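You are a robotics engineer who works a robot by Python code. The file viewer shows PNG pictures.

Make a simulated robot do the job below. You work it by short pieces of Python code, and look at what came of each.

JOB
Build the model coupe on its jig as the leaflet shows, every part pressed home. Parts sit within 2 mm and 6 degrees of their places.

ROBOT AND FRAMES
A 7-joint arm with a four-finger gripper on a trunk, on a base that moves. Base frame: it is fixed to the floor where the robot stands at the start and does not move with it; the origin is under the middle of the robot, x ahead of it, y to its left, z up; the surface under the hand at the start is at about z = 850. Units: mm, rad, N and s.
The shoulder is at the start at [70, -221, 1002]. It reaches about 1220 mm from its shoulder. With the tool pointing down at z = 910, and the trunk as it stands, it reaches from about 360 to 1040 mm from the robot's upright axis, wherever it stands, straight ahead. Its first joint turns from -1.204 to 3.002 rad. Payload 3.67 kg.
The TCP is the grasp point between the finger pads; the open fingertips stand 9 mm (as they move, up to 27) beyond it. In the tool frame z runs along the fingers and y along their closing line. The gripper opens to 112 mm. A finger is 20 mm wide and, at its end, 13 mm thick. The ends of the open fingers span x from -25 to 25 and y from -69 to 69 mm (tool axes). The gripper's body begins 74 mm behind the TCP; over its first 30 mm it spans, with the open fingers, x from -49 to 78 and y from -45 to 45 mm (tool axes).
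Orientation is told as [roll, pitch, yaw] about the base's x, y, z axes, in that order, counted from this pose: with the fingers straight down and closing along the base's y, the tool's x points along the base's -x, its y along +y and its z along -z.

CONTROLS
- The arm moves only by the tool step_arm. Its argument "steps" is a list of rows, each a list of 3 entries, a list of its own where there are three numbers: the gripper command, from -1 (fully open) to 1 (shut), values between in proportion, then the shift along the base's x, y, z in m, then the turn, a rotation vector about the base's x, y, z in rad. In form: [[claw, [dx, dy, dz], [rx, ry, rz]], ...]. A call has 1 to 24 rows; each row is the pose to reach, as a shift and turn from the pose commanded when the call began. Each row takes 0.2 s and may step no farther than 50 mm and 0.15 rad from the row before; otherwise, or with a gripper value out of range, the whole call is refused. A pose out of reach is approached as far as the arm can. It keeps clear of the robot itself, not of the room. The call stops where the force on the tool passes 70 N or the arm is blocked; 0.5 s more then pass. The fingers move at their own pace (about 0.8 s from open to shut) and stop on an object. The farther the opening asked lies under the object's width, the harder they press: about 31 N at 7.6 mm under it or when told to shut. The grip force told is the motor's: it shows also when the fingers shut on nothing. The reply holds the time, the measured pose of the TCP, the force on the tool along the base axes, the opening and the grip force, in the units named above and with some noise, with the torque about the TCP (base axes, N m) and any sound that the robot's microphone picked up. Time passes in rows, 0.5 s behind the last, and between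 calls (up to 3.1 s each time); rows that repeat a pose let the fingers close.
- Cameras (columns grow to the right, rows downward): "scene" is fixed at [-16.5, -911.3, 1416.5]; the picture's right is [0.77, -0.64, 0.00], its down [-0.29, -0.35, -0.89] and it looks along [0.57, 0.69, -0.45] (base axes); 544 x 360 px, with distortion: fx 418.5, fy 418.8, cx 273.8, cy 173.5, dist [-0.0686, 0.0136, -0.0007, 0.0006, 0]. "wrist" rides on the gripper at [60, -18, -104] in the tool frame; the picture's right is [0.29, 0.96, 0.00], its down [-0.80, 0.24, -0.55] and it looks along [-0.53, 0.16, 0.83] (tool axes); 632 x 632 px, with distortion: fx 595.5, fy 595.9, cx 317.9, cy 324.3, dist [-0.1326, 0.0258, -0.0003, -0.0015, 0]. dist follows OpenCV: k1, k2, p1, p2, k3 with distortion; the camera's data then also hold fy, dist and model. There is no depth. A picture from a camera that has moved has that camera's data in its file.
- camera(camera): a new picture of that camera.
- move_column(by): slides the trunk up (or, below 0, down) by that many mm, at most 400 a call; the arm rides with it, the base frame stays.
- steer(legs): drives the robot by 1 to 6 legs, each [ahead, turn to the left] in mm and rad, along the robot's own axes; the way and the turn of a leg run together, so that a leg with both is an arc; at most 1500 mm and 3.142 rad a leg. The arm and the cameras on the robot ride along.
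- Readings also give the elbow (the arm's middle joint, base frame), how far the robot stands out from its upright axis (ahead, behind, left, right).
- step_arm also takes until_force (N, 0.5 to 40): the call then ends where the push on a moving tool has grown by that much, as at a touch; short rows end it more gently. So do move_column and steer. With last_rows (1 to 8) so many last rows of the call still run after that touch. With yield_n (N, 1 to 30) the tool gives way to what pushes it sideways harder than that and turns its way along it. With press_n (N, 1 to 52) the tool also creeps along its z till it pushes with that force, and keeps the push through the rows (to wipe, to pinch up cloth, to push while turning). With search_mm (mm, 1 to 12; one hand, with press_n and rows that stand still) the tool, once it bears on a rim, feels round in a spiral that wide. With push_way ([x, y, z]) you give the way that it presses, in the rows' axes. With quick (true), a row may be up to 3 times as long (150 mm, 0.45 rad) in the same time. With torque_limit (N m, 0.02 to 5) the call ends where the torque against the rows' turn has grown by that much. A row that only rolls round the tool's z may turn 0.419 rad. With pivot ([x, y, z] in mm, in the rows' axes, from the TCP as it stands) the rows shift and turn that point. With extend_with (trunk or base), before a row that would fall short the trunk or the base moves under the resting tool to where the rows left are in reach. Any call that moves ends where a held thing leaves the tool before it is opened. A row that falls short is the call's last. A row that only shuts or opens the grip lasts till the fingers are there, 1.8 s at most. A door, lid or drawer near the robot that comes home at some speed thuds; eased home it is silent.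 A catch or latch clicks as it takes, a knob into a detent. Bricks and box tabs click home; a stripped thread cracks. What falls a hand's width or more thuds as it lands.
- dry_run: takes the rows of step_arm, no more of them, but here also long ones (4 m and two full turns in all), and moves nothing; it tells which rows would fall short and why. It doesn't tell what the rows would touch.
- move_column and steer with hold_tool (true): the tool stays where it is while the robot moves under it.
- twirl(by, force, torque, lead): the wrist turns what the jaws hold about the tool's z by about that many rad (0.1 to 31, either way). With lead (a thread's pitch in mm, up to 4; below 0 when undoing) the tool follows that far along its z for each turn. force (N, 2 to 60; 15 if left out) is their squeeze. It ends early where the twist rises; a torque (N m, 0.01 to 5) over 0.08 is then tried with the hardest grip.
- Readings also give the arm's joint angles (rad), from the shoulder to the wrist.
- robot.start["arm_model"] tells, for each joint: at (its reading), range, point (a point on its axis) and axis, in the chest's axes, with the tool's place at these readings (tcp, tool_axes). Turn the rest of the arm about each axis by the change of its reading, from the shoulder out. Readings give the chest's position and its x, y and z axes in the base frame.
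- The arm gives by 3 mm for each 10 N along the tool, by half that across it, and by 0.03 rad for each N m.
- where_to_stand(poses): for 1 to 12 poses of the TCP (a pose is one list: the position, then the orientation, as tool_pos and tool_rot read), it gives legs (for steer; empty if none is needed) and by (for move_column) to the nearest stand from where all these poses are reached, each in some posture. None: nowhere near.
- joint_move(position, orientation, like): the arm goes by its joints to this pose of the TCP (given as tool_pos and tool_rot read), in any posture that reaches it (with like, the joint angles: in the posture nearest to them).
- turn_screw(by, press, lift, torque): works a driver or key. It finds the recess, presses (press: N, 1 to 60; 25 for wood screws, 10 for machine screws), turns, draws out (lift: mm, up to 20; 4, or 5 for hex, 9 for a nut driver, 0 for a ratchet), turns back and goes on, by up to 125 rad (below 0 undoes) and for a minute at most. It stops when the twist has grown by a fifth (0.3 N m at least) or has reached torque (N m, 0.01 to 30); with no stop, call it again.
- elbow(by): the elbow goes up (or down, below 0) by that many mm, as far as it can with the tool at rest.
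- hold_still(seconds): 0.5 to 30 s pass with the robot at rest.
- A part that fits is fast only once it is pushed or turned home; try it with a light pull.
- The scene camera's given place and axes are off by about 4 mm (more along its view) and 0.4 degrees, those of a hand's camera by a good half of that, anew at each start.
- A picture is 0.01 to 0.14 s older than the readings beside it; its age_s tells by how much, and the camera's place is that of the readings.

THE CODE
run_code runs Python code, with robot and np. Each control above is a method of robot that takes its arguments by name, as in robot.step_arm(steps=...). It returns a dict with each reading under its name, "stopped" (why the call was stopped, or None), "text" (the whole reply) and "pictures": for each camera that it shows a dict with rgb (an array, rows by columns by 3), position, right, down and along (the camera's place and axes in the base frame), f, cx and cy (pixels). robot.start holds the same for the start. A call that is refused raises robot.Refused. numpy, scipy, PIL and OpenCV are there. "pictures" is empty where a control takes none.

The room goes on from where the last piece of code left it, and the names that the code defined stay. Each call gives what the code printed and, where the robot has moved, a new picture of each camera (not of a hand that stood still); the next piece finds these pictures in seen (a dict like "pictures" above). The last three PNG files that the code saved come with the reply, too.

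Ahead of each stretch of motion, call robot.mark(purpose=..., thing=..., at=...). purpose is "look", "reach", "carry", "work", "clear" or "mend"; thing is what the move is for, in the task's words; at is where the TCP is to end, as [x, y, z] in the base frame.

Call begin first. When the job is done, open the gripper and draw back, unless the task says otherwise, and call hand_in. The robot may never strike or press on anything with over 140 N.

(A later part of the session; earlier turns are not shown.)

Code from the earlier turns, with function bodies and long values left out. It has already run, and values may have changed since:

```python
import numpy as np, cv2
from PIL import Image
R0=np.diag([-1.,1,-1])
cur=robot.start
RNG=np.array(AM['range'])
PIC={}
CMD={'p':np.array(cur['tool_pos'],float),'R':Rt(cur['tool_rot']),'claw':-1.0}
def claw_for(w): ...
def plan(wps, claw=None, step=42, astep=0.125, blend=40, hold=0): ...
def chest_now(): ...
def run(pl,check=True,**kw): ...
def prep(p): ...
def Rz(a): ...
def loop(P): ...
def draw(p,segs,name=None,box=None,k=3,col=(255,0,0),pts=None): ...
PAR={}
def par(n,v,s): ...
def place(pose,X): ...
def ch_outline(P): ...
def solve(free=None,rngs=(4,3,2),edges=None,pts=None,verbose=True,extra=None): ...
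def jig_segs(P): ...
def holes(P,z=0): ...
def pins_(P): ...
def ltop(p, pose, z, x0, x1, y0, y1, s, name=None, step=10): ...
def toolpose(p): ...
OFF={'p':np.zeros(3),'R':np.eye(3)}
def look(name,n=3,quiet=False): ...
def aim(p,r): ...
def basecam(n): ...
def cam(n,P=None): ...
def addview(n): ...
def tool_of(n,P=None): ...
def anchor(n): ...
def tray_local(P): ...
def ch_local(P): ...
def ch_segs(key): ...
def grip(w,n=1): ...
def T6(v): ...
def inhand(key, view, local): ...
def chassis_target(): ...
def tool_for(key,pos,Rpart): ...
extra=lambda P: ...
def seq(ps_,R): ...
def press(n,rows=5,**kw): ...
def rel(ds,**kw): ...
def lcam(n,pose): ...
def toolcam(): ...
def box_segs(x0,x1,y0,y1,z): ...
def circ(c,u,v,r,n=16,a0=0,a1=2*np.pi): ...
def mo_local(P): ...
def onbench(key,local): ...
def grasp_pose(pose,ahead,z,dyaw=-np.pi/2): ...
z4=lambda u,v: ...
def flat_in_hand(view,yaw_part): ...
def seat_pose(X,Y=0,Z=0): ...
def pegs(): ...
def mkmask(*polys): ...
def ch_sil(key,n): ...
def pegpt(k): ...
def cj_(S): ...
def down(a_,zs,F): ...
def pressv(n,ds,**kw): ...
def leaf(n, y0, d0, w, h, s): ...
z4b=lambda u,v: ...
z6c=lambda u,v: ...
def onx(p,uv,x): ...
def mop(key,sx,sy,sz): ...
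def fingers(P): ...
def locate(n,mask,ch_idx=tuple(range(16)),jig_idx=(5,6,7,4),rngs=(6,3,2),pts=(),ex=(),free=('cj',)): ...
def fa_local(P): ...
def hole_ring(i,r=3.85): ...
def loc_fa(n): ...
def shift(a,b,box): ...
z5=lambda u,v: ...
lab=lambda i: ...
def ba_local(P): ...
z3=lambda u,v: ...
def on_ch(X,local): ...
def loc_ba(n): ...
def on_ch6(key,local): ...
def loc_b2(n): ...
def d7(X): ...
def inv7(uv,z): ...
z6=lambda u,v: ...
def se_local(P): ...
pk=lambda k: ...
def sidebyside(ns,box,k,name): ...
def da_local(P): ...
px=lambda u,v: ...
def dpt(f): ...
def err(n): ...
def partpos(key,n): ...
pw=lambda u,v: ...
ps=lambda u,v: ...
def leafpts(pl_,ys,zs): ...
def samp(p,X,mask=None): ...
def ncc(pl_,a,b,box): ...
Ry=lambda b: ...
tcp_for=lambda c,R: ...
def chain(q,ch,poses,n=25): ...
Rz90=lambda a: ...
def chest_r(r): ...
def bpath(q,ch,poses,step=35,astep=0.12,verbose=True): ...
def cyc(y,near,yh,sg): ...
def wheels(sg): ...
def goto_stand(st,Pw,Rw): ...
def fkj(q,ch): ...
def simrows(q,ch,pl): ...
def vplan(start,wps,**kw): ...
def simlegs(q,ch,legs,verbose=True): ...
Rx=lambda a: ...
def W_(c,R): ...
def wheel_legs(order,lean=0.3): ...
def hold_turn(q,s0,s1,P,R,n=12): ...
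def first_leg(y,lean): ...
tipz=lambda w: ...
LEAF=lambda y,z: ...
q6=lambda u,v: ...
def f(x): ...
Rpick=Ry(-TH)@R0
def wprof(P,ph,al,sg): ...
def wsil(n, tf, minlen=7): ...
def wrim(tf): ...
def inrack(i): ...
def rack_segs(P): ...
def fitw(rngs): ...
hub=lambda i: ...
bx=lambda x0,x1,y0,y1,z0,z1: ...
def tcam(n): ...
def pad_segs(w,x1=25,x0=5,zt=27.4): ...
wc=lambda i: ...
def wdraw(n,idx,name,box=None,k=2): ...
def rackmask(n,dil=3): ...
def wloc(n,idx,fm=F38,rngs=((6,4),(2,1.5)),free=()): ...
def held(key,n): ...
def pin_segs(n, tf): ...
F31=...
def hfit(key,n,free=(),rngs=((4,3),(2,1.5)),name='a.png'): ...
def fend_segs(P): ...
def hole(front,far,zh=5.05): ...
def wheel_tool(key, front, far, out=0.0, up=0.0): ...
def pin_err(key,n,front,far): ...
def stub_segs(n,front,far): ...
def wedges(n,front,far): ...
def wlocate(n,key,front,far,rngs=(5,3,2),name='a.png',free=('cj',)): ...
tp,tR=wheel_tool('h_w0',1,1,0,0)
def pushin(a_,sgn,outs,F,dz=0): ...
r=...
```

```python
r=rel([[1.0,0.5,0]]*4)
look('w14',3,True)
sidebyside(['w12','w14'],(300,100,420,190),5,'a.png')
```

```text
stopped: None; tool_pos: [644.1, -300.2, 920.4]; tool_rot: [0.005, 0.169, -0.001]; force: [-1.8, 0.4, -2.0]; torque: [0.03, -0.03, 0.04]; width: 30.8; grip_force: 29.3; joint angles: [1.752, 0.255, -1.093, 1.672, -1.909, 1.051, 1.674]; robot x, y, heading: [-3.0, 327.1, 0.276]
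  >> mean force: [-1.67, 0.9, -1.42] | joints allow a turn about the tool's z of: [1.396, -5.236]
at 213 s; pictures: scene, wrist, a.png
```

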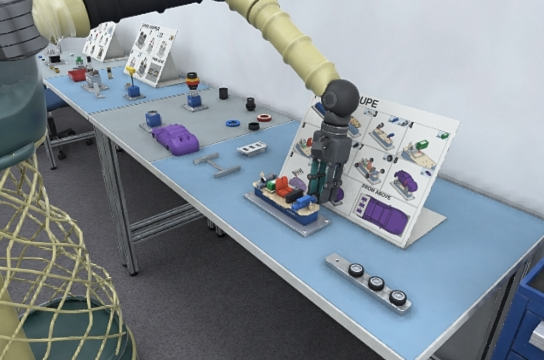

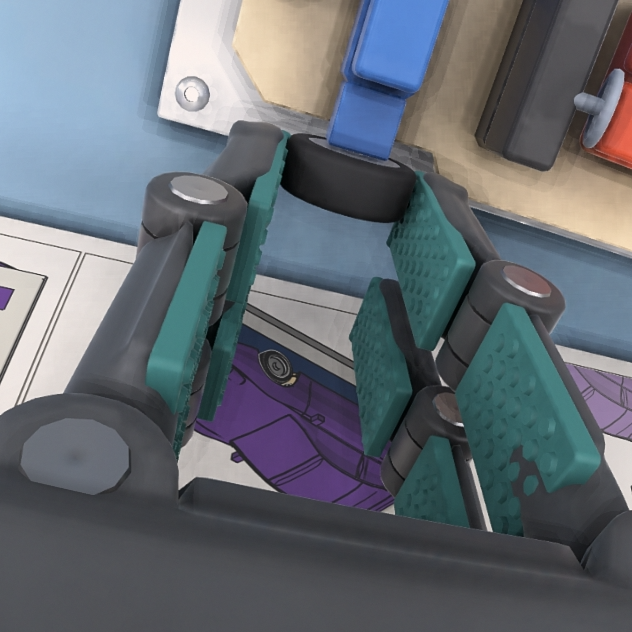

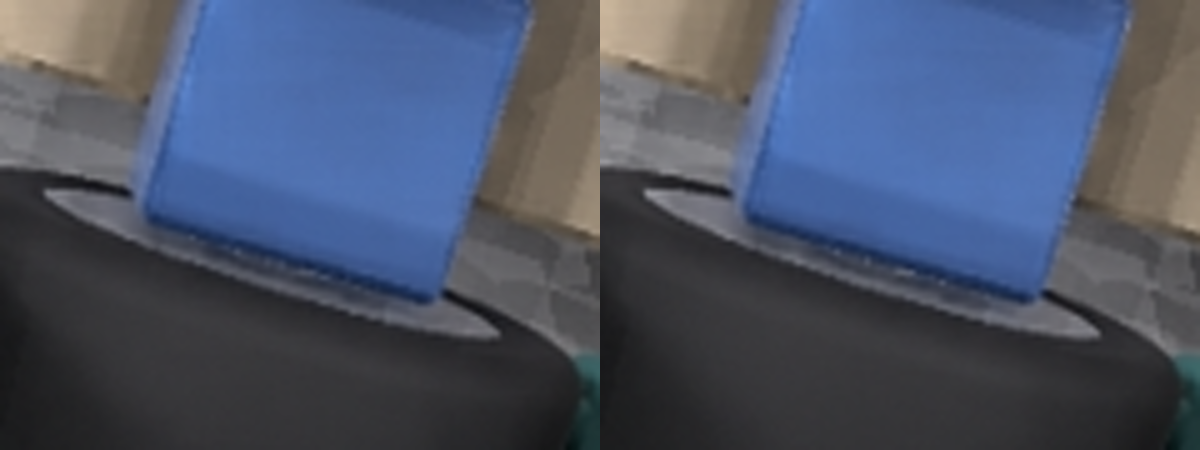

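```python
def release_wheel(sgn):
    c_=claw_for(38);zt=-CMD['R'][:,2]
    robot.mark(purpose='clear',thing='wheel',at=[float(x) for x in CMD['p']+zt*40])
    p0=CMD['p']+[-0.8*sgn,0,0]
    return run([(c_,p0,CMD['R']),(c_,p0,CMD['R']),(c_,p0+zt*8,CMD['R'])],check=False)
def goto_wheel(i,via):
    gp=tcp_for(wc(i),Rpick);robot.mark(purpose='reach',thing='wheel',at=[float(x) for x in gp])
    OFF['p']=np.array([0.4,0,0.8]);OFF['R']=np.eye(3)
    pl=plan(via+[aim(gp+[-28,0,30],Ry(-np.radians(72))@R0),aim(gp+[-16,0,8],Rpick)],blend=50,hold=3)
    Q,E=simrows(np.array(cur['joint angles']),chest_now(),pl);print(len(pl),np.round(Q[-1],2),np.abs(np.diff(Q,axis=0)).max(),np.minimum(Q-RNG[:,0],RNG[:,1]-Q).min())
    low=min((p_+R_@[sx*25,sy*32,27])[2] for c_,p_,R_ in pl[2:-8] for sx in (-1,1) for sy in (-1,1));print('lowest tip en route',low)
    run(pl);return gp
release_wheel(1)
look('w15',2,True)
gp=goto_wheel(1,[(CMD['p']+[5,0,60],CMD['R']),((560,-420,985),Ry(-0.6)@R0)])
look('w16',4)
wloc('w16',[1,2],rngs=((10,7,4),(2,1.5)))
wdraw('w16',[1,2],'a.png',(50,0,500,220),3)
Image.fromarray(PIC['w15']['rgb']).save('b.png')
```

```text
stopped: None; tool_pos: [645.1, -299.5, 929.0]; tool_rot: [0.004, 0.169, 0.003]; force: [0.7, 0.0, -0.2]; torque: [-0.01, 0.03, 0.02]; width: 37.6; grip_force: 0.0; joint angles: [1.761, 0.25, -1.103, 1.677, -1.916, 1.059, 1.676]; robot x, y, heading: [-3.0, 327.1, 0.276]
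  >> joints allow a turn about the tool's z of: [1.396, -5.236]
  err vs cmd [-0.27  0.37  1.44] [1.2 2.  0.6] mrad
19 [ 2.39  1.3  -1.13  1.56 -1.15  1.63  0.33] 0.16188184640234038 0.3795886981587502
lowest tip en route 919.5754179493875
stopped: None; tool_pos: [484.0, -516.0, 902.1]; tool_rot: [-0.031, -1.417, 0.023]; force: [-0.1, 0.4, -0.5]; torque: [0.04, 0.0, 0.01]; width: 37.6; grip_force: 0.1; joint angles: [2.402, 1.22, -1.187, 1.707, -1.114, 1.707, 0.241]; robot x, y, heading: [-3.0, 327.0, 0.276]
  >> mean force: [-0.1, 0.22, 0.18] | joints allow a turn about the tool's z of: [2.618, -3.316]
  err vs cmd [-0.24  1.86  0.3 ] [-4.8 -3.3 -7.6] mrad
w16 cam-implied tool [ 484.59 -516.59  902.59] [-0.0386, -1.4131, 0.0306] - cmd [0.35 1.27 0.78] [-6.1  0.5 -7.5] - reading [ 0.59 -0.59  0.49]
edges [('w16', 57, 0.07), ('w16', 63, 0.08)]
anchor w16 [ 483.92 -517.01  902.38] [-0.0297, -1.4147, 0.0212] off [-0.33  0.85  0.57]
 wheel in tool [25.41 -0.4  40.92] tool-target [-16.73   0.85   7.77] vs reading [-0.08 -1.01  0.28]
at 219 s; pictures: scene, wrist, a.png, b.png
```

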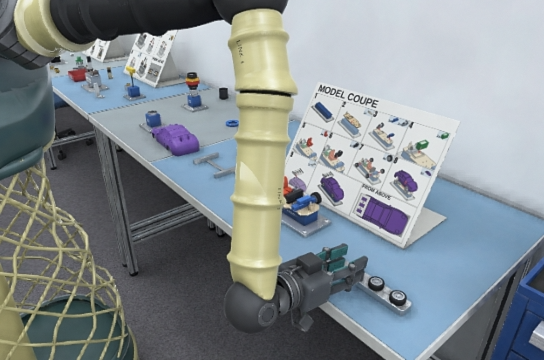

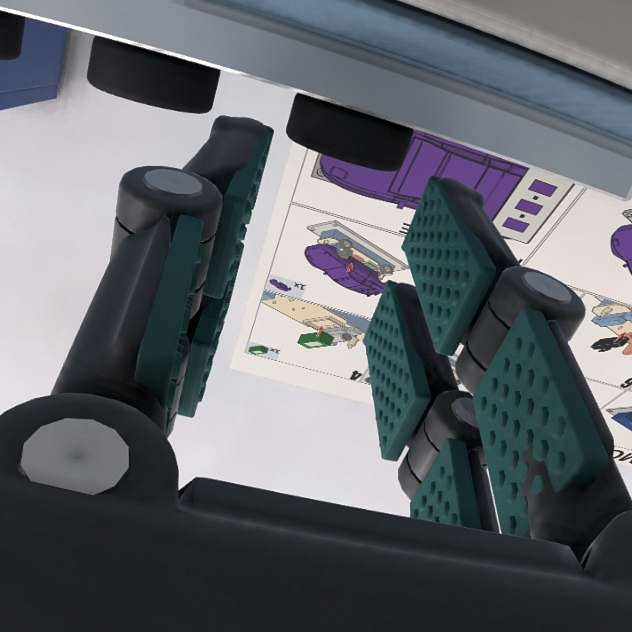

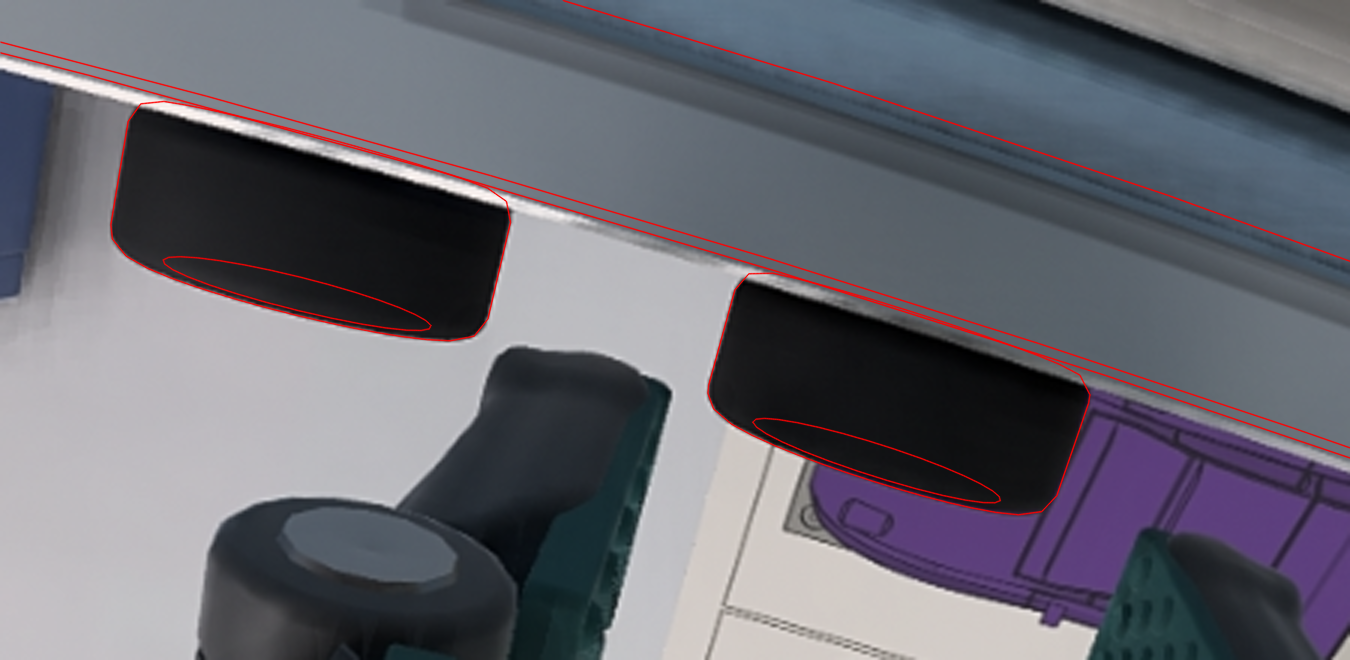

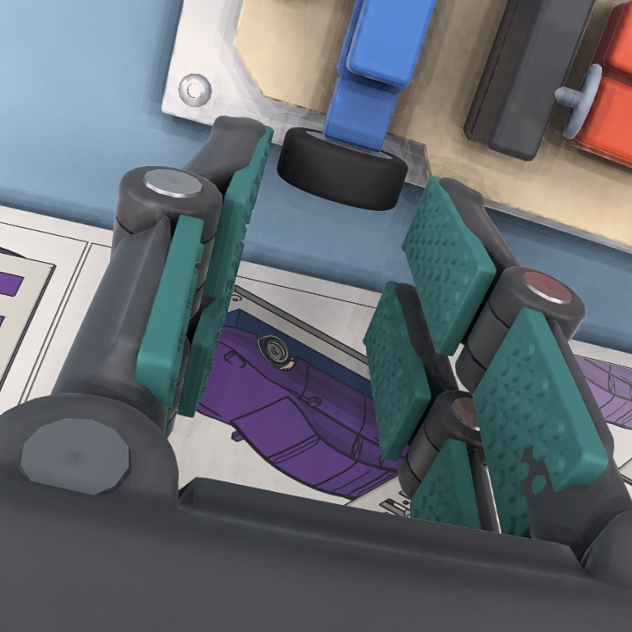

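```python
def advance_grip(i,n,idx):
    gp=tcp_for(wc(i),Rpick);a_=aim(gp+[0,0,0.4],Rpick)
    r=run(seq([a_[0]+[-8,0,4.5],a_[0]+[-2,0,1.2],a_[0],a_[0]],a_[1]),check=False,until_force=5)
    look(n,4);wloc(n,idx)
    Pt,Rt_=tool_of(n);c=Rt_.T@(wc(i)-Pt)
    ok=(not r['stopped']) and 19.0<c[0]<21.6 and abs(c[1])<1.2 and 22.0<c[2]<24.4
    if ok: grip(20)
    else: print('NOT gripped')
    par(f'h_w{i}',[c[0],0.15,c[2],0,0],[0.6,0.3,0.35,0.012,0.012])
    return ok
ok=advance_grip(1,'w17',[1,2])
```

```text
stopped: None; tool_pos: [501.9, -519.1, 894.3]; tool_rot: [0.007, -1.411, -0.005]; force: [0.1, 0.4, -0.3]; torque: [0.02, 0.01, -0.03]; width: 37.6; grip_force: 0.0; joint angles: [2.402, 1.239, -1.148, 1.655, -1.127, 1.655, 0.264]; robot x, y, heading: [-3.0, 327.1, 0.276]
  >> joints allow a turn about the tool's z of: [2.618, -3.316]
  err vs cmd [ 0.93 -0.4  -0.13] [-3.5  1.7 -6.3] mrad
w17 cam-implied tool [ 502.99 -519.05  894.06] [-0.0051, -1.4122, 0.006] - cmd [ 2.02 -0.34 -0.37] [-5.4  0.5 -7.2] - reading [ 1.09  0.05 -0.24]
edges [('w17', 48, 0.07), ('w17', 46, 0.07)]
anchor w17 [ 501.71 -519.78  894.85] [0.0067, -1.4121, -0.0054] off [ 0.74 -1.07  0.42]
 wheel in tool [20.67  1.87 22.22] tool-target [ 1.07 -1.92  0.24] vs reading [-0.19 -0.68  0.55]
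NOT gripped
at 221 s; pictures: scene, wrist
```

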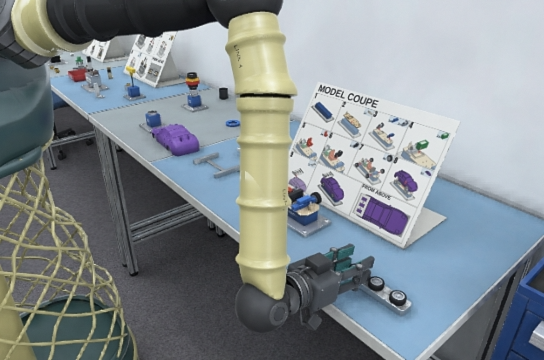

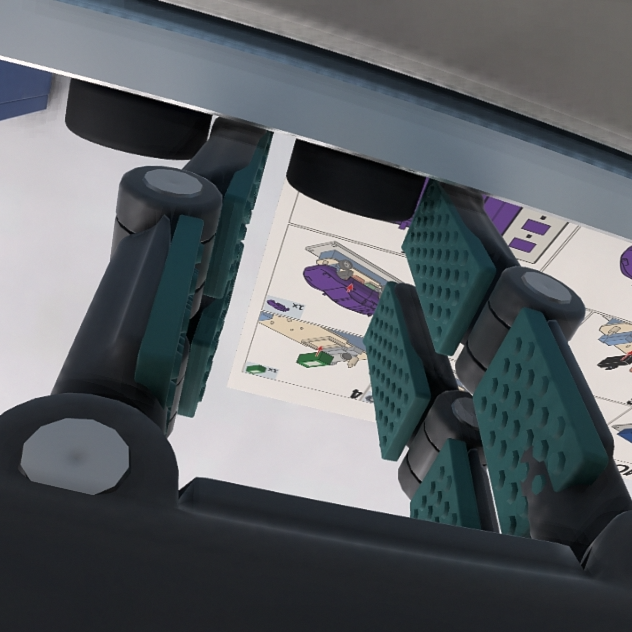

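```python
t_=CMD['p']+[-1.0,1.4,-0.4]
run(seq([t_,t_],CMD['R']),check=False)
grip(20)
look('w18',4)
m=F31
wloc('w18',[1,2],fm=F31)
Pt,Rt_=tool_of('w18');c=Rt_.T@(wc(1)-Pt);print(c)
par('h_w1',[c[0],0.15,c[2],0,0],[0.6,0.3,0.4,0.012,0.012])
```

```text
stopped: None; tool_pos: [499.5, -517.4, 893.3]; tool_rot: [0.015, -1.412, -0.009]; force: [0.0, 0.7, -0.3]; torque: [0.01, 0.01, -0.02]; width: 37.6; grip_force: 0.1; joint angles: [2.435, 1.241, -1.171, 1.662, -1.138, 1.648, 0.257]; robot x, y, heading: [-3.0, 327.1, 0.276]
  >> joints allow a turn about the tool's z of: [2.618, -3.316]
  err vs cmd [-0.47 -0.1  -0.73] [-2.3  0.6 -2.4] mrad
stopped: None; tool_pos: [500.6, -516.9, 893.6]; tool_rot: [-0.003, -1.413, 0.008]; force: [-0.2, -0.1, -0.4]; torque: [0.0, -0.03, -0.01]; width: 30.9; grip_force: 30.5; joint angles: [2.433, 1.243, -1.171, 1.658, -1.141, 1.646, 0.257]; robot x, y, heading: [-3.0, 327.1, 0.276]
  >> mean force: [-0.06, 0.05, 0.09] | joints allow a turn about the tool's z of: [2.618, -3.316]
w18 cam-implied tool [ 499.78 -518.42  894.63] [-0.0076, -1.4129, 0.0131] - cmd [-0.2  -1.12  0.6 ] [-5.8 -0.2 -2.6] - reading [-0.82 -1.52  1.03]
edges [('w18', 30, 0.13), ('w18', 67, 0.08)]
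anchor w18 [ 500.2  -518.1   894.42] [-0.0012, -1.4135, 0.0062] off [ 0.23 -0.8   0.39]
 wheel in tool [20.04  0.15 23.62] tool-target [-0.45 -0.24 -0.19] vs reading [-0.4  -1.2   0.82]
[20.04  0.15 23.62]
at 223 s; pictures: scene, wrist
```

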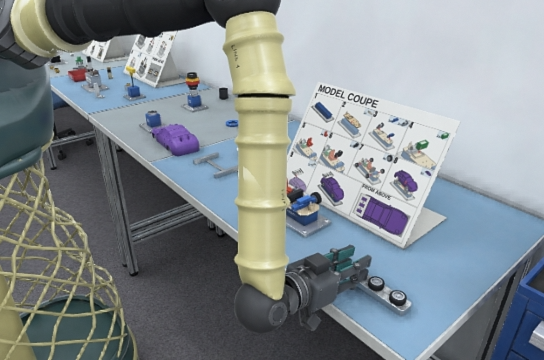

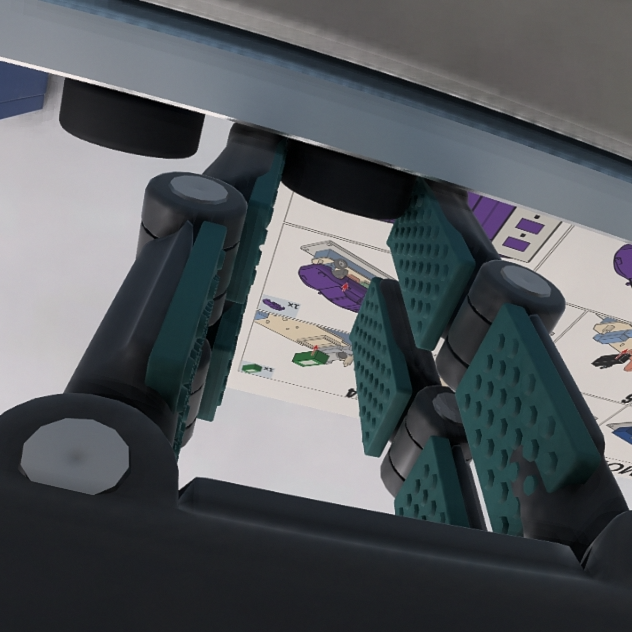

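```python
def carry_wheel(key,front,far,via,up=24):
    tp,tR=wheel_tool(key,front,far,0,0);robot.mark(purpose='carry',thing='wheel',at=[float(x) for x in tp])
    p0,R_0=CMD['p'].copy(),CMD['R'].copy()
    first=seq([p0+[0,0,z] for z in (5,16)],R_0)
    OFF['p']=np.array([-0.8,0,-1.0]);OFF['R']=np.eye(3)
    a_=aim(*wheel_tool(key,front,far,13,up))
    sv=CMD['p'];CMD['p']=first[-1][1]
    pl=first+plan([(p0+[0,0,55],R_0)]+via+[(a_[0]+[0,0,35],a_[1]),a_],blend=45,hold=3);CMD['p']=sv
    Q,E=simrows(np.array(cur['joint angles']),chest_now(),pl);print(len(pl),np.round(Q[-1],2),np.abs(np.diff(Q,axis=0)).max(),np.minimum(Q-RNG[:,0],RNG[:,1]-Q).min())
    W=np.array([p_+R_@PAR[key][:3] for c_,p_,R_ in pl]);print(np.round(W[::2]).astype(int).tolist())
    return pl
pl=carry_wheel('h_w1',0,1,[((590,-360,1000),Ry(-0.45)@R0),((650,-220,1000),Ry(0.08)@R0)])
run(pl)
look('w19',5)
hfit('h_w1','w19',name='b.png')
wlocate('w19','h_w1',0,1,rngs=(8,5,3,2))
```

```text
22 [ 1.89 -0.04 -1.02  1.94 -1.89  0.96  1.76] 0.19358090580286524 0.3203717231220349
[[520, -517, 876], [520, -517, 909], [533, -486, 932], [549, -447, 942], [564, -408, 953], [579, -368, 966], [598, -311, 972], [619, -248, 976], [633, -178, 963], [634, -166, 924], [634, -166, 924]]
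stopped: None; tool_pos: [656.0, -166.0, 944.8]; tool_rot: [0.001, 0.157, 0.0]; force: [-0.9, -0.6, 0.4]; torque: [0.03, -0.02, 0.01]; width: 30.9; grip_force: 30.8; joint angles: [1.866, 0.037, -1.016, 1.868, -1.916, 0.979, 1.758]; robot x, y, heading: [-3.1, 327.2, 0.276]
  >> mean force: [-0.12, 0.06, -0.07] | joints allow a turn about the tool's z of: [1.222, -5.411]
  err vs cmd [-1.48 -0.03  1.06] [ 1.  -0.1 -0.5] mrad
w19 cam-implied tool [ 656.02 -166.31  942.88] [0.0013, 0.1571, 0.0014] - cmd [-1.46 -0.33 -0.86] [1.2 0.  0.9] - reading [ 0.02 -0.31 -1.92]
edges [('w19', 56, 0.27), ('w19', 14, 0.07), ('w19', 23, 0.35)]
h_w1 [19.86, 0.1, 23.49, 0.0, -0.02] +- [0.057, 0.036, 0.185, 0.001, 0.002]
h_w1 [19.86, 0.102, 23.488, 0.005, -0.018]
edges [('w19', 7, 0.25), ('w19', 27, 0.37), ('w19', 11, 1.53), ('w19', 86, 0.22), ('w19', 57, 0.09), ('w19', 149, 0.17), ('w19', 15, 0.04), ('w19', 11, 0.86), ('w19', 2, 0.42)]
cj [580.6045, -232.4548, 893.4949, -1.5705] +- [0.072, 0.09, 0.01, 0.001]
anchor w19 [ 655.69 -165.64  943.6 ] [0.0021, 0.1565, 0.0004] off [-1.8   0.33 -0.14]
  vs reading [-0.31  0.36 -1.2 ] vs cam [-0.33  0.66  0.72]
pin tip - hole [1.83, 0.52, 24.66] root [11.83, 0.47, 24.84]
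at 228 s; pictures: scene, wrist, b.png, a.png
```

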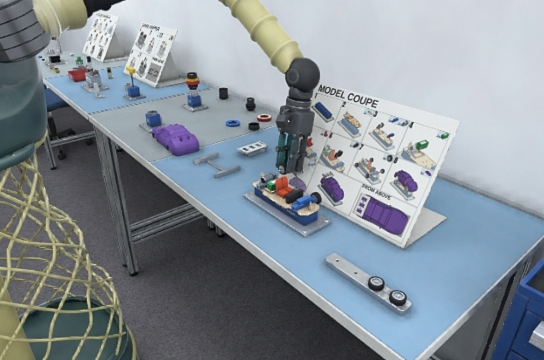

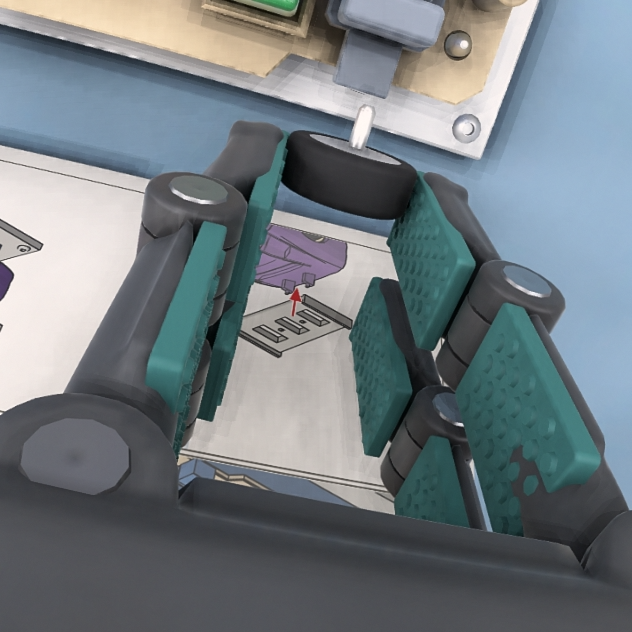

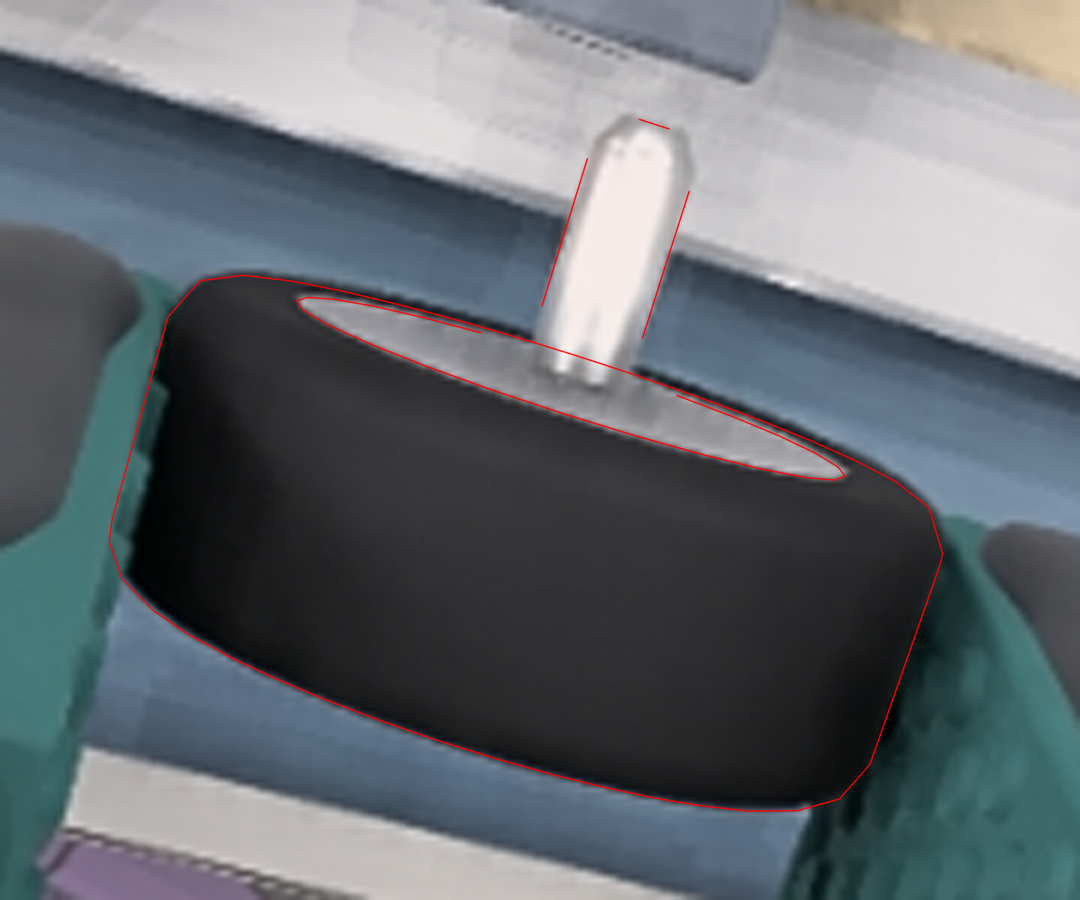

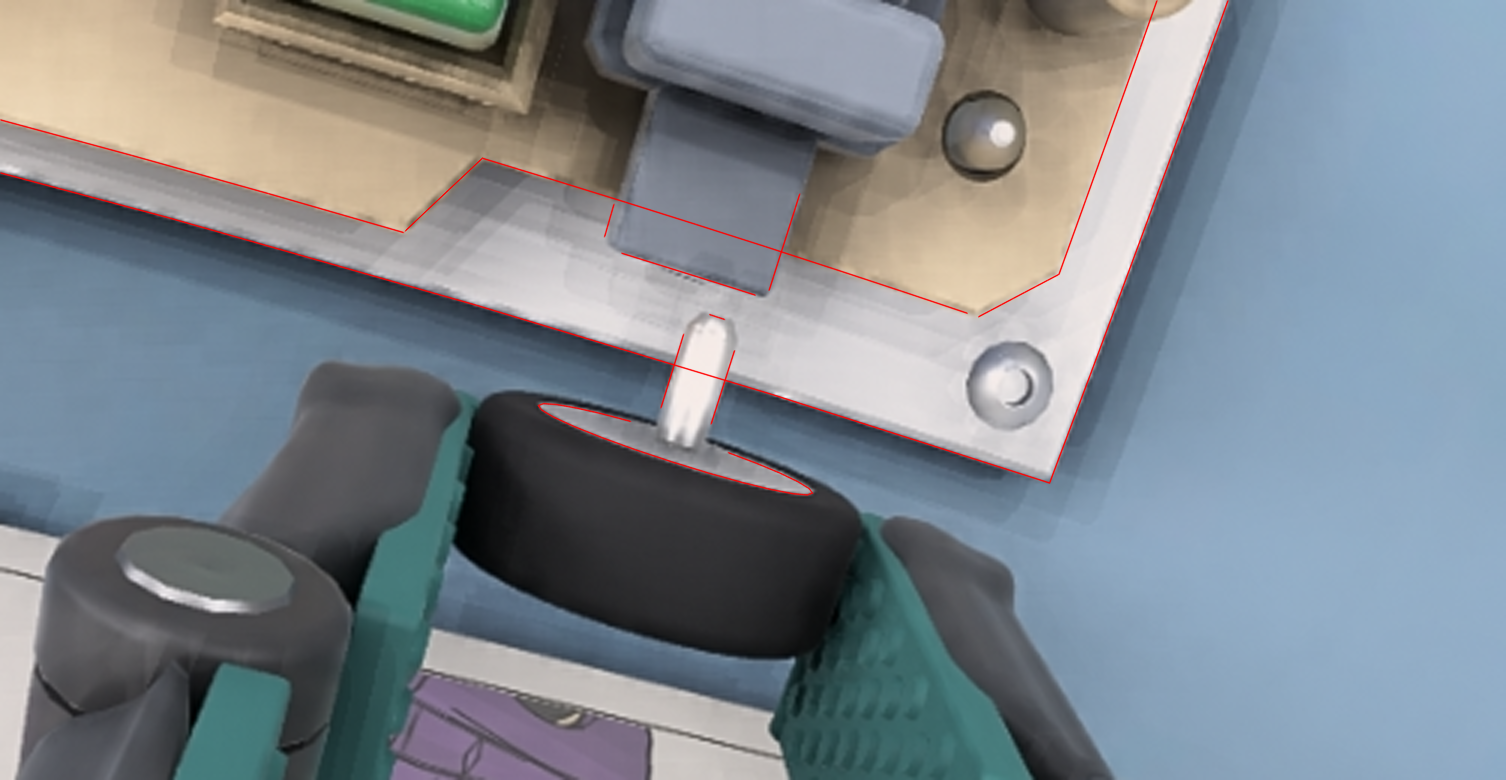

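```python
PAR['h_w1'][3:]=[0.002,-0.008]
tp,tR=wheel_tool('h_w1',0,1,12.0,0);a_=aim(tp,tR);print(a_[0]-CMD['p'])
r=run(seq([a_[0]+[0,0,z] for z in (15,5,1,0,0)],a_[1]),check=False,until_force=4)
look('w20',5)
e=wlocate('w20','h_w1',0,1)
```

```text
[  0.35  -0.34 -25.15]
stopped: None; tool_pos: [658.1, -165.3, 919.4]; tool_rot: [-0.006, 0.165, 0.0]; force: [-0.5, -0.1, -0.3]; torque: [0.0, 0.03, -0.02]; width: 30.9; grip_force: 30.3; joint angles: [1.829, 0.045, -0.991, 1.847, -1.892, 0.96, 1.761]; robot x, y, heading: [-3.1, 327.2, 0.276]
  >> joints allow a turn about the tool's z of: [1.222, -5.411]
  err vs cmd [0.27 1.02 0.81] [-3.8 -0.6 -1.5] mrad
w20 cam-implied tool [ 656.73 -165.59  918.17] [-0.0048, 0.1641, 0.0005] - cmd [-1.1   0.73 -0.41] [-2.7 -1.5 -1.2] - reading [-1.37 -0.29 -1.23]
edges [('w20', 9, 0.4), ('w20', 37, 0.29), ('w20', 2, 0.23), ('w20', 81, 0.13), ('w20', 61, 0.13), ('w20', 159, 0.09), ('w20', 18, 0.09), ('w20', 13, 0.63), ('w20', 4, 0.14)]
cj [580.7377, -232.532, 893.4951, -1.5696] +- [0.068, 0.086, 0.01, 0.001]
anchor w20 [ 657.18 -165.41  918.36] [-0.0046, 0.1646, -0.0005] off [-0.65  0.91 -0.23]
  vs reading [-0.92 -0.11 -1.04] vs cam [0.45 0.18 0.18]
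pin tip - hole [3.08, 0.62, -0.11] root [13.08, 0.59, -0.11]
at 230 s; pictures: scene, wrist, a.png
```

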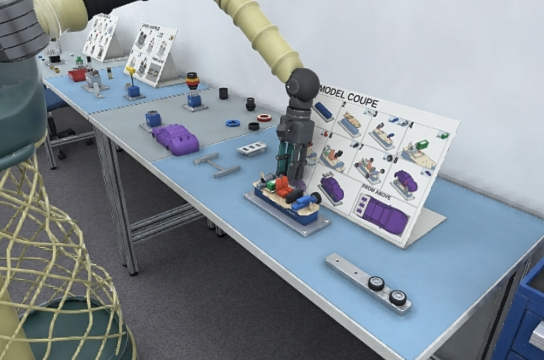

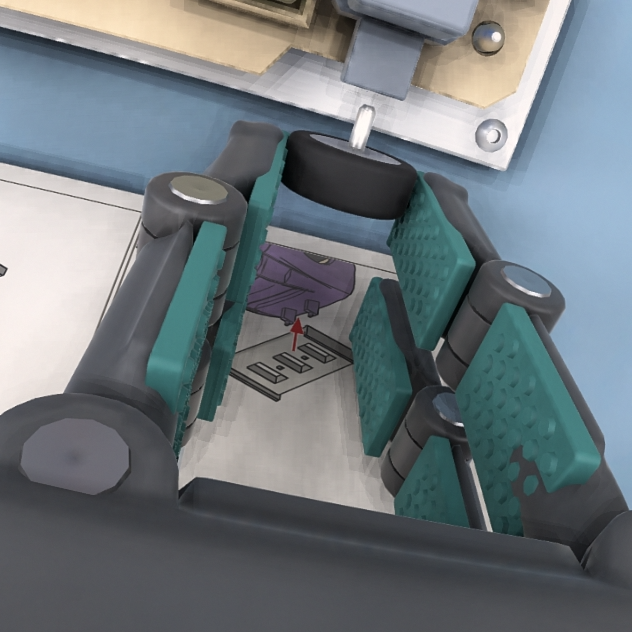

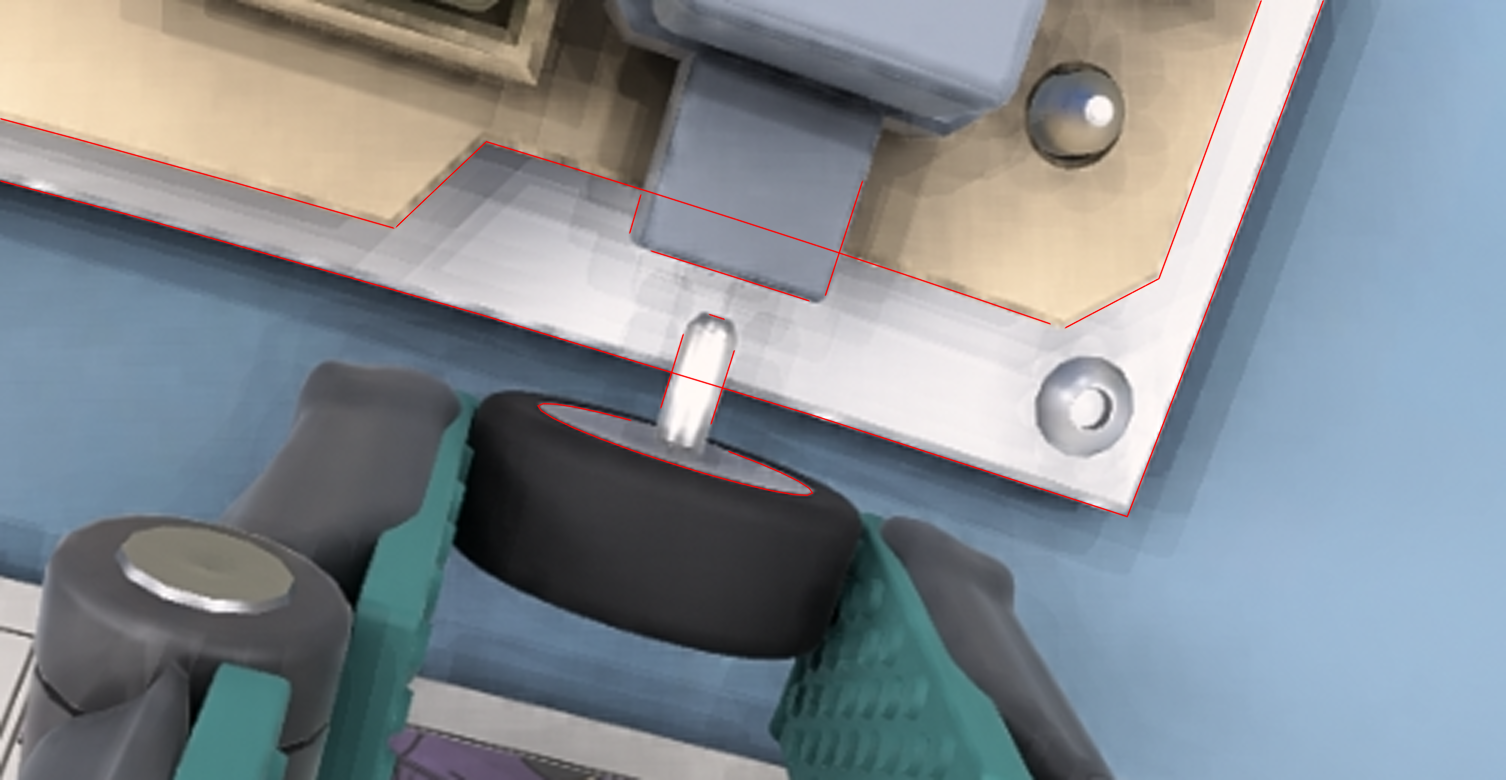

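```python
tp,tR=wheel_tool('h_w1',0,1,0,0);a_=aim(tp+[0,-0.4,0],tR)
robot.mark(purpose='work',thing='wheel',at=[float(x) for x in tp])
r=pushin(a_,1,[11.5,10,8.5,6.5,4,1.5,-1,-3,-5,-5,-5],13,0.1)
look('w21',4)
e=wlocate('w21','h_w1',0,1)
```

```text
stopped: stopped in row 10: the force on the tool changed by as much as was asked; the commanded pose now lies on the row's line, as far along as the tool got; tool_pos: [644.0, -166.3, 920.0]; tool_rot: [-0.004, 0.156, -0.001]; force: [3.4, 0.9, -0.2]; torque: [-0.03, -0.07, 0.0]; width: 30.9; grip_force: 30.7; joint angles: [1.84, 0.047, -0.991, 1.881, -1.873, 0.946, 1.724]; robot x, y, heading: [-3.1, 327.1, 0.276]
  >> joints allow a turn about the tool's z of: [1.222, -5.411] | heard: snap | stopped in row 10: the force on the tool changed by as much as was asked; the commanded pose now lies on the row's line, as far along as the tool got
w21 cam-implied tool [ 644.02 -166.53  919.94] [-0.005, 0.1555, 0.0] - cmd [-0.63  0.79  1.16] [ -2.9 -10.2  -1.7] - reading [ 0.02 -0.23 -0.06]
edges [('w21', 10, 1.2), ('w21', 28, 0.72), ('w21', 8, 1.25), ('w21', 71, 0.4), ('w21', 74, 0.24), ('w21', 71, 0.23), ('w21', 12, 0.19), ('w21', 4, 0.51)]
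cj [580.2489, -232.3884, 893.4956, -1.5671] +- [0.071, 0.089, 0.01, 0.001]
anchor w21 [ 644.13 -165.88  918.73] [-0.0026, 0.1567, -0.0026] off [-0.52  1.45 -0.06]
  vs reading [ 0.13  0.42 -1.27] vs cam [ 0.11  0.65 -1.21]
pin tip - hole [-9.15, 0.09, -0.05] root [0.84, 0.01, 0.03]
at 232 s; pictures: scene, wrist, a.png
```

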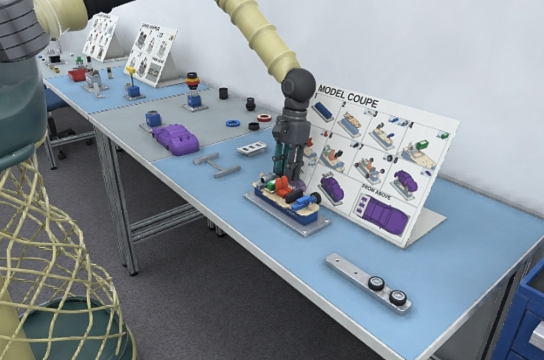

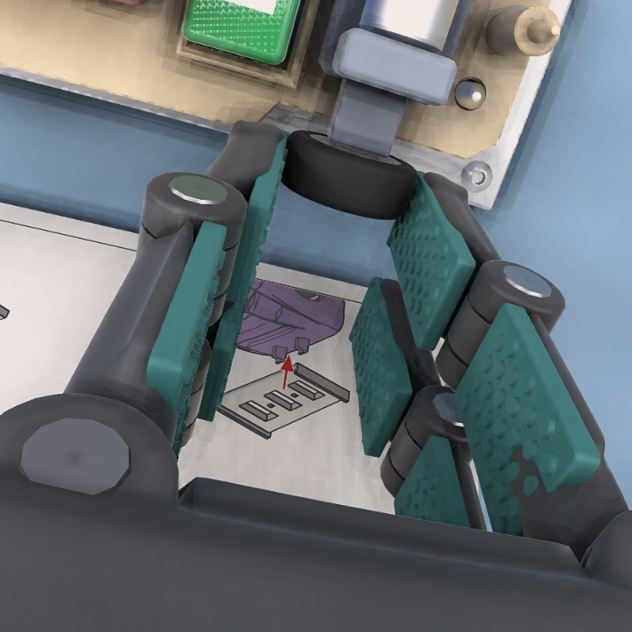

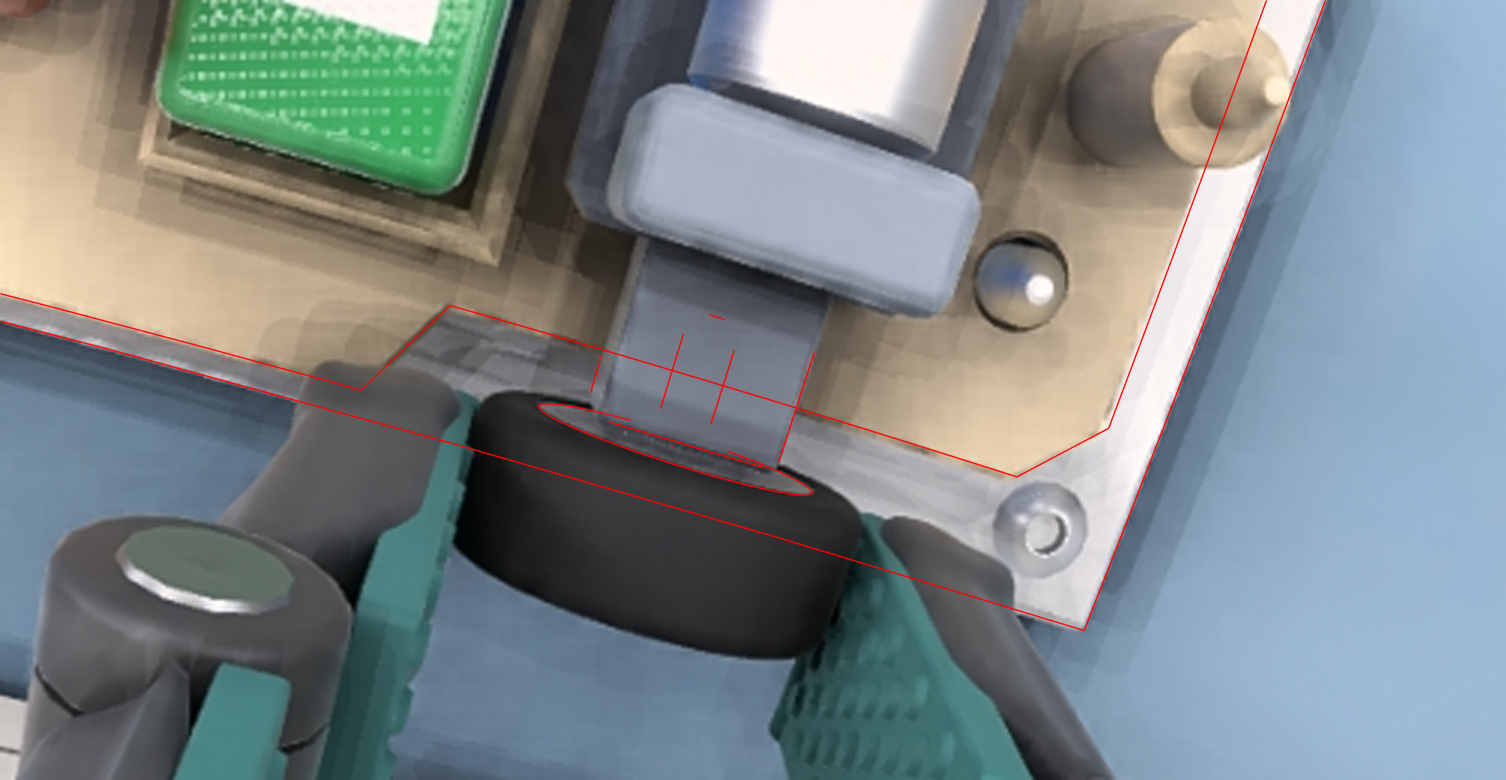

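```python
r=rel([[1.4,0,0],[2.5,0,0],[2.5,0,0],[2.5,0,0],[2.5,0,0]])
look('w22',3,True)
sidebyside(['w21','w22'],(300,100,420,190),5,'a.png')
```

```text
stopped: None; tool_pos: [644.9, -166.6, 919.6]; tool_rot: [-0.004, 0.162, -0.004]; force: [-3.8, 0.6, 0.8]; torque: [0.02, 0.08, -0.06]; width: 30.9; grip_force: 31.1; joint angles: [1.836, 0.047, -0.993, 1.874, -1.88, 0.951, 1.735]; robot x, y, heading: [-3.1, 327.2, 0.276]
  >> mean force: [-2.82, 0.92, 1.18] | joints allow a turn about the tool's z of: [1.222, -5.411]
at 233 s; pictures: scene, wrist, a.png
```

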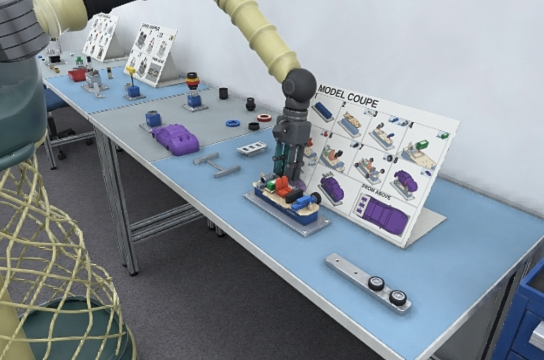

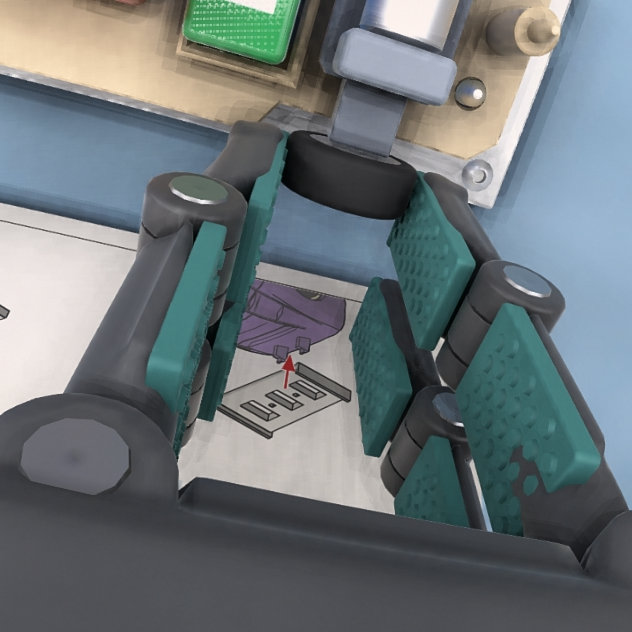

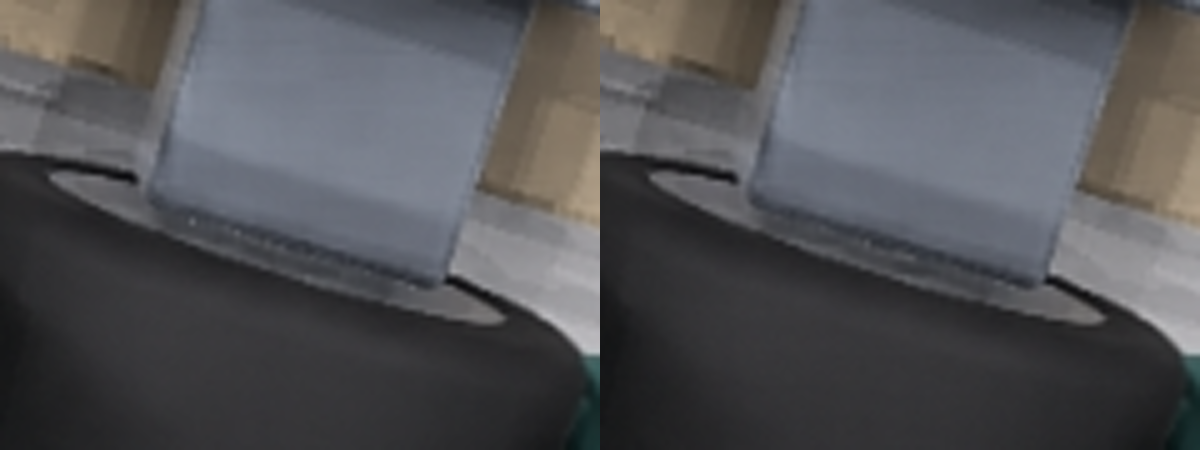

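```python
CMD['p']=CMD['p']  # commanded pose is tracked from the stop
release_wheel(1.5)
look('w23',2,True)
gp=goto_wheel(2,[(CMD['p']+[5,0,70],CMD['R']),((590,-350,1005),Ry(-0.4)@R0)])
look('w24',4)
wloc('w24',[2,3],rngs=((14,9,5),(2,1.5)),free=['wh3'])
wdraw('w24',[2,3],'a.png',(50,0,500,220),3)
Image.fromarray(PIC['w23']['rgb']).save('b.png')
```

```text
stopped: None; tool_pos: [646.3, -166.4, 928.2]; tool_rot: [-0.004, 0.162, -0.004]; force: [-0.4, -0.1, -0.2]; torque: [0.01, 0.02, 0.0]; width: 37.6; grip_force: 0.0; joint angles: [1.843, 0.042, -1.004, 1.876, -1.89, 0.962, 1.738]; robot x, y, heading: [-3.0, 327.2, 0.276]
  >> joints allow a turn about the tool's z of: [1.222, -5.411]
  err vs cmd [-0.97  0.9   1.53] [-1.9 -3.6 -5.9] mrad
19 [ 2.45  1.35 -1.19  1.42 -1.18  1.59  0.42] 0.18083005343677327 0.4124138338292789
lowest tip en route 921.0738040052305
stopped: stopped in row 19: the arm was blocked; the commanded pose is now the measured one; tool_pos: [489.9, -595.2, 926.1]; tool_rot: [-0.504, -1.421, 0.488]; force: [0.4, -0.8, -0.8]; torque: [0.03, -0.03, 0.02]; width: 37.6; grip_force: 0.0; joint angles: [2.436, 1.22, -1.272, 1.578, -1.087, 1.714, 0.312]; robot x, y, heading: [-3.0, 327.1, 0.276]
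  >> mean force: [-1.34, 1.73, 0.5] | joints allow a turn about the tool's z of: [2.618, -3.491] | stops so far: 1 | stopped in row 19: the arm was blocked; the commanded pose is now the measured one
w24 cam-implied tool [ 492.09 -594.27  926.52] [-0.5163, -1.4213, 0.4998] - cmd [2.19 0.93 0.42] [-1.5 -1.1 -0.4] - reading [2.19 0.93 0.42]
edges [('w24', 39, 0.45), ('w24', 41, 0.09)]
wh3 [511.52, -619.88] +- [1.402, 0.13]
anchor w24 [ 486.16 -595.74  926.54] [-0.5416, -1.4206, 0.5254] off [-3.74 -0.54  0.44]
 wheel in tool [48.46 32.61 40.52] tool-target [-14.52 -28.02  31.94] vs reading [-3.74 -0.54  0.44]
at 239 s; pictures: scene, wrist, a.png, b.png
```

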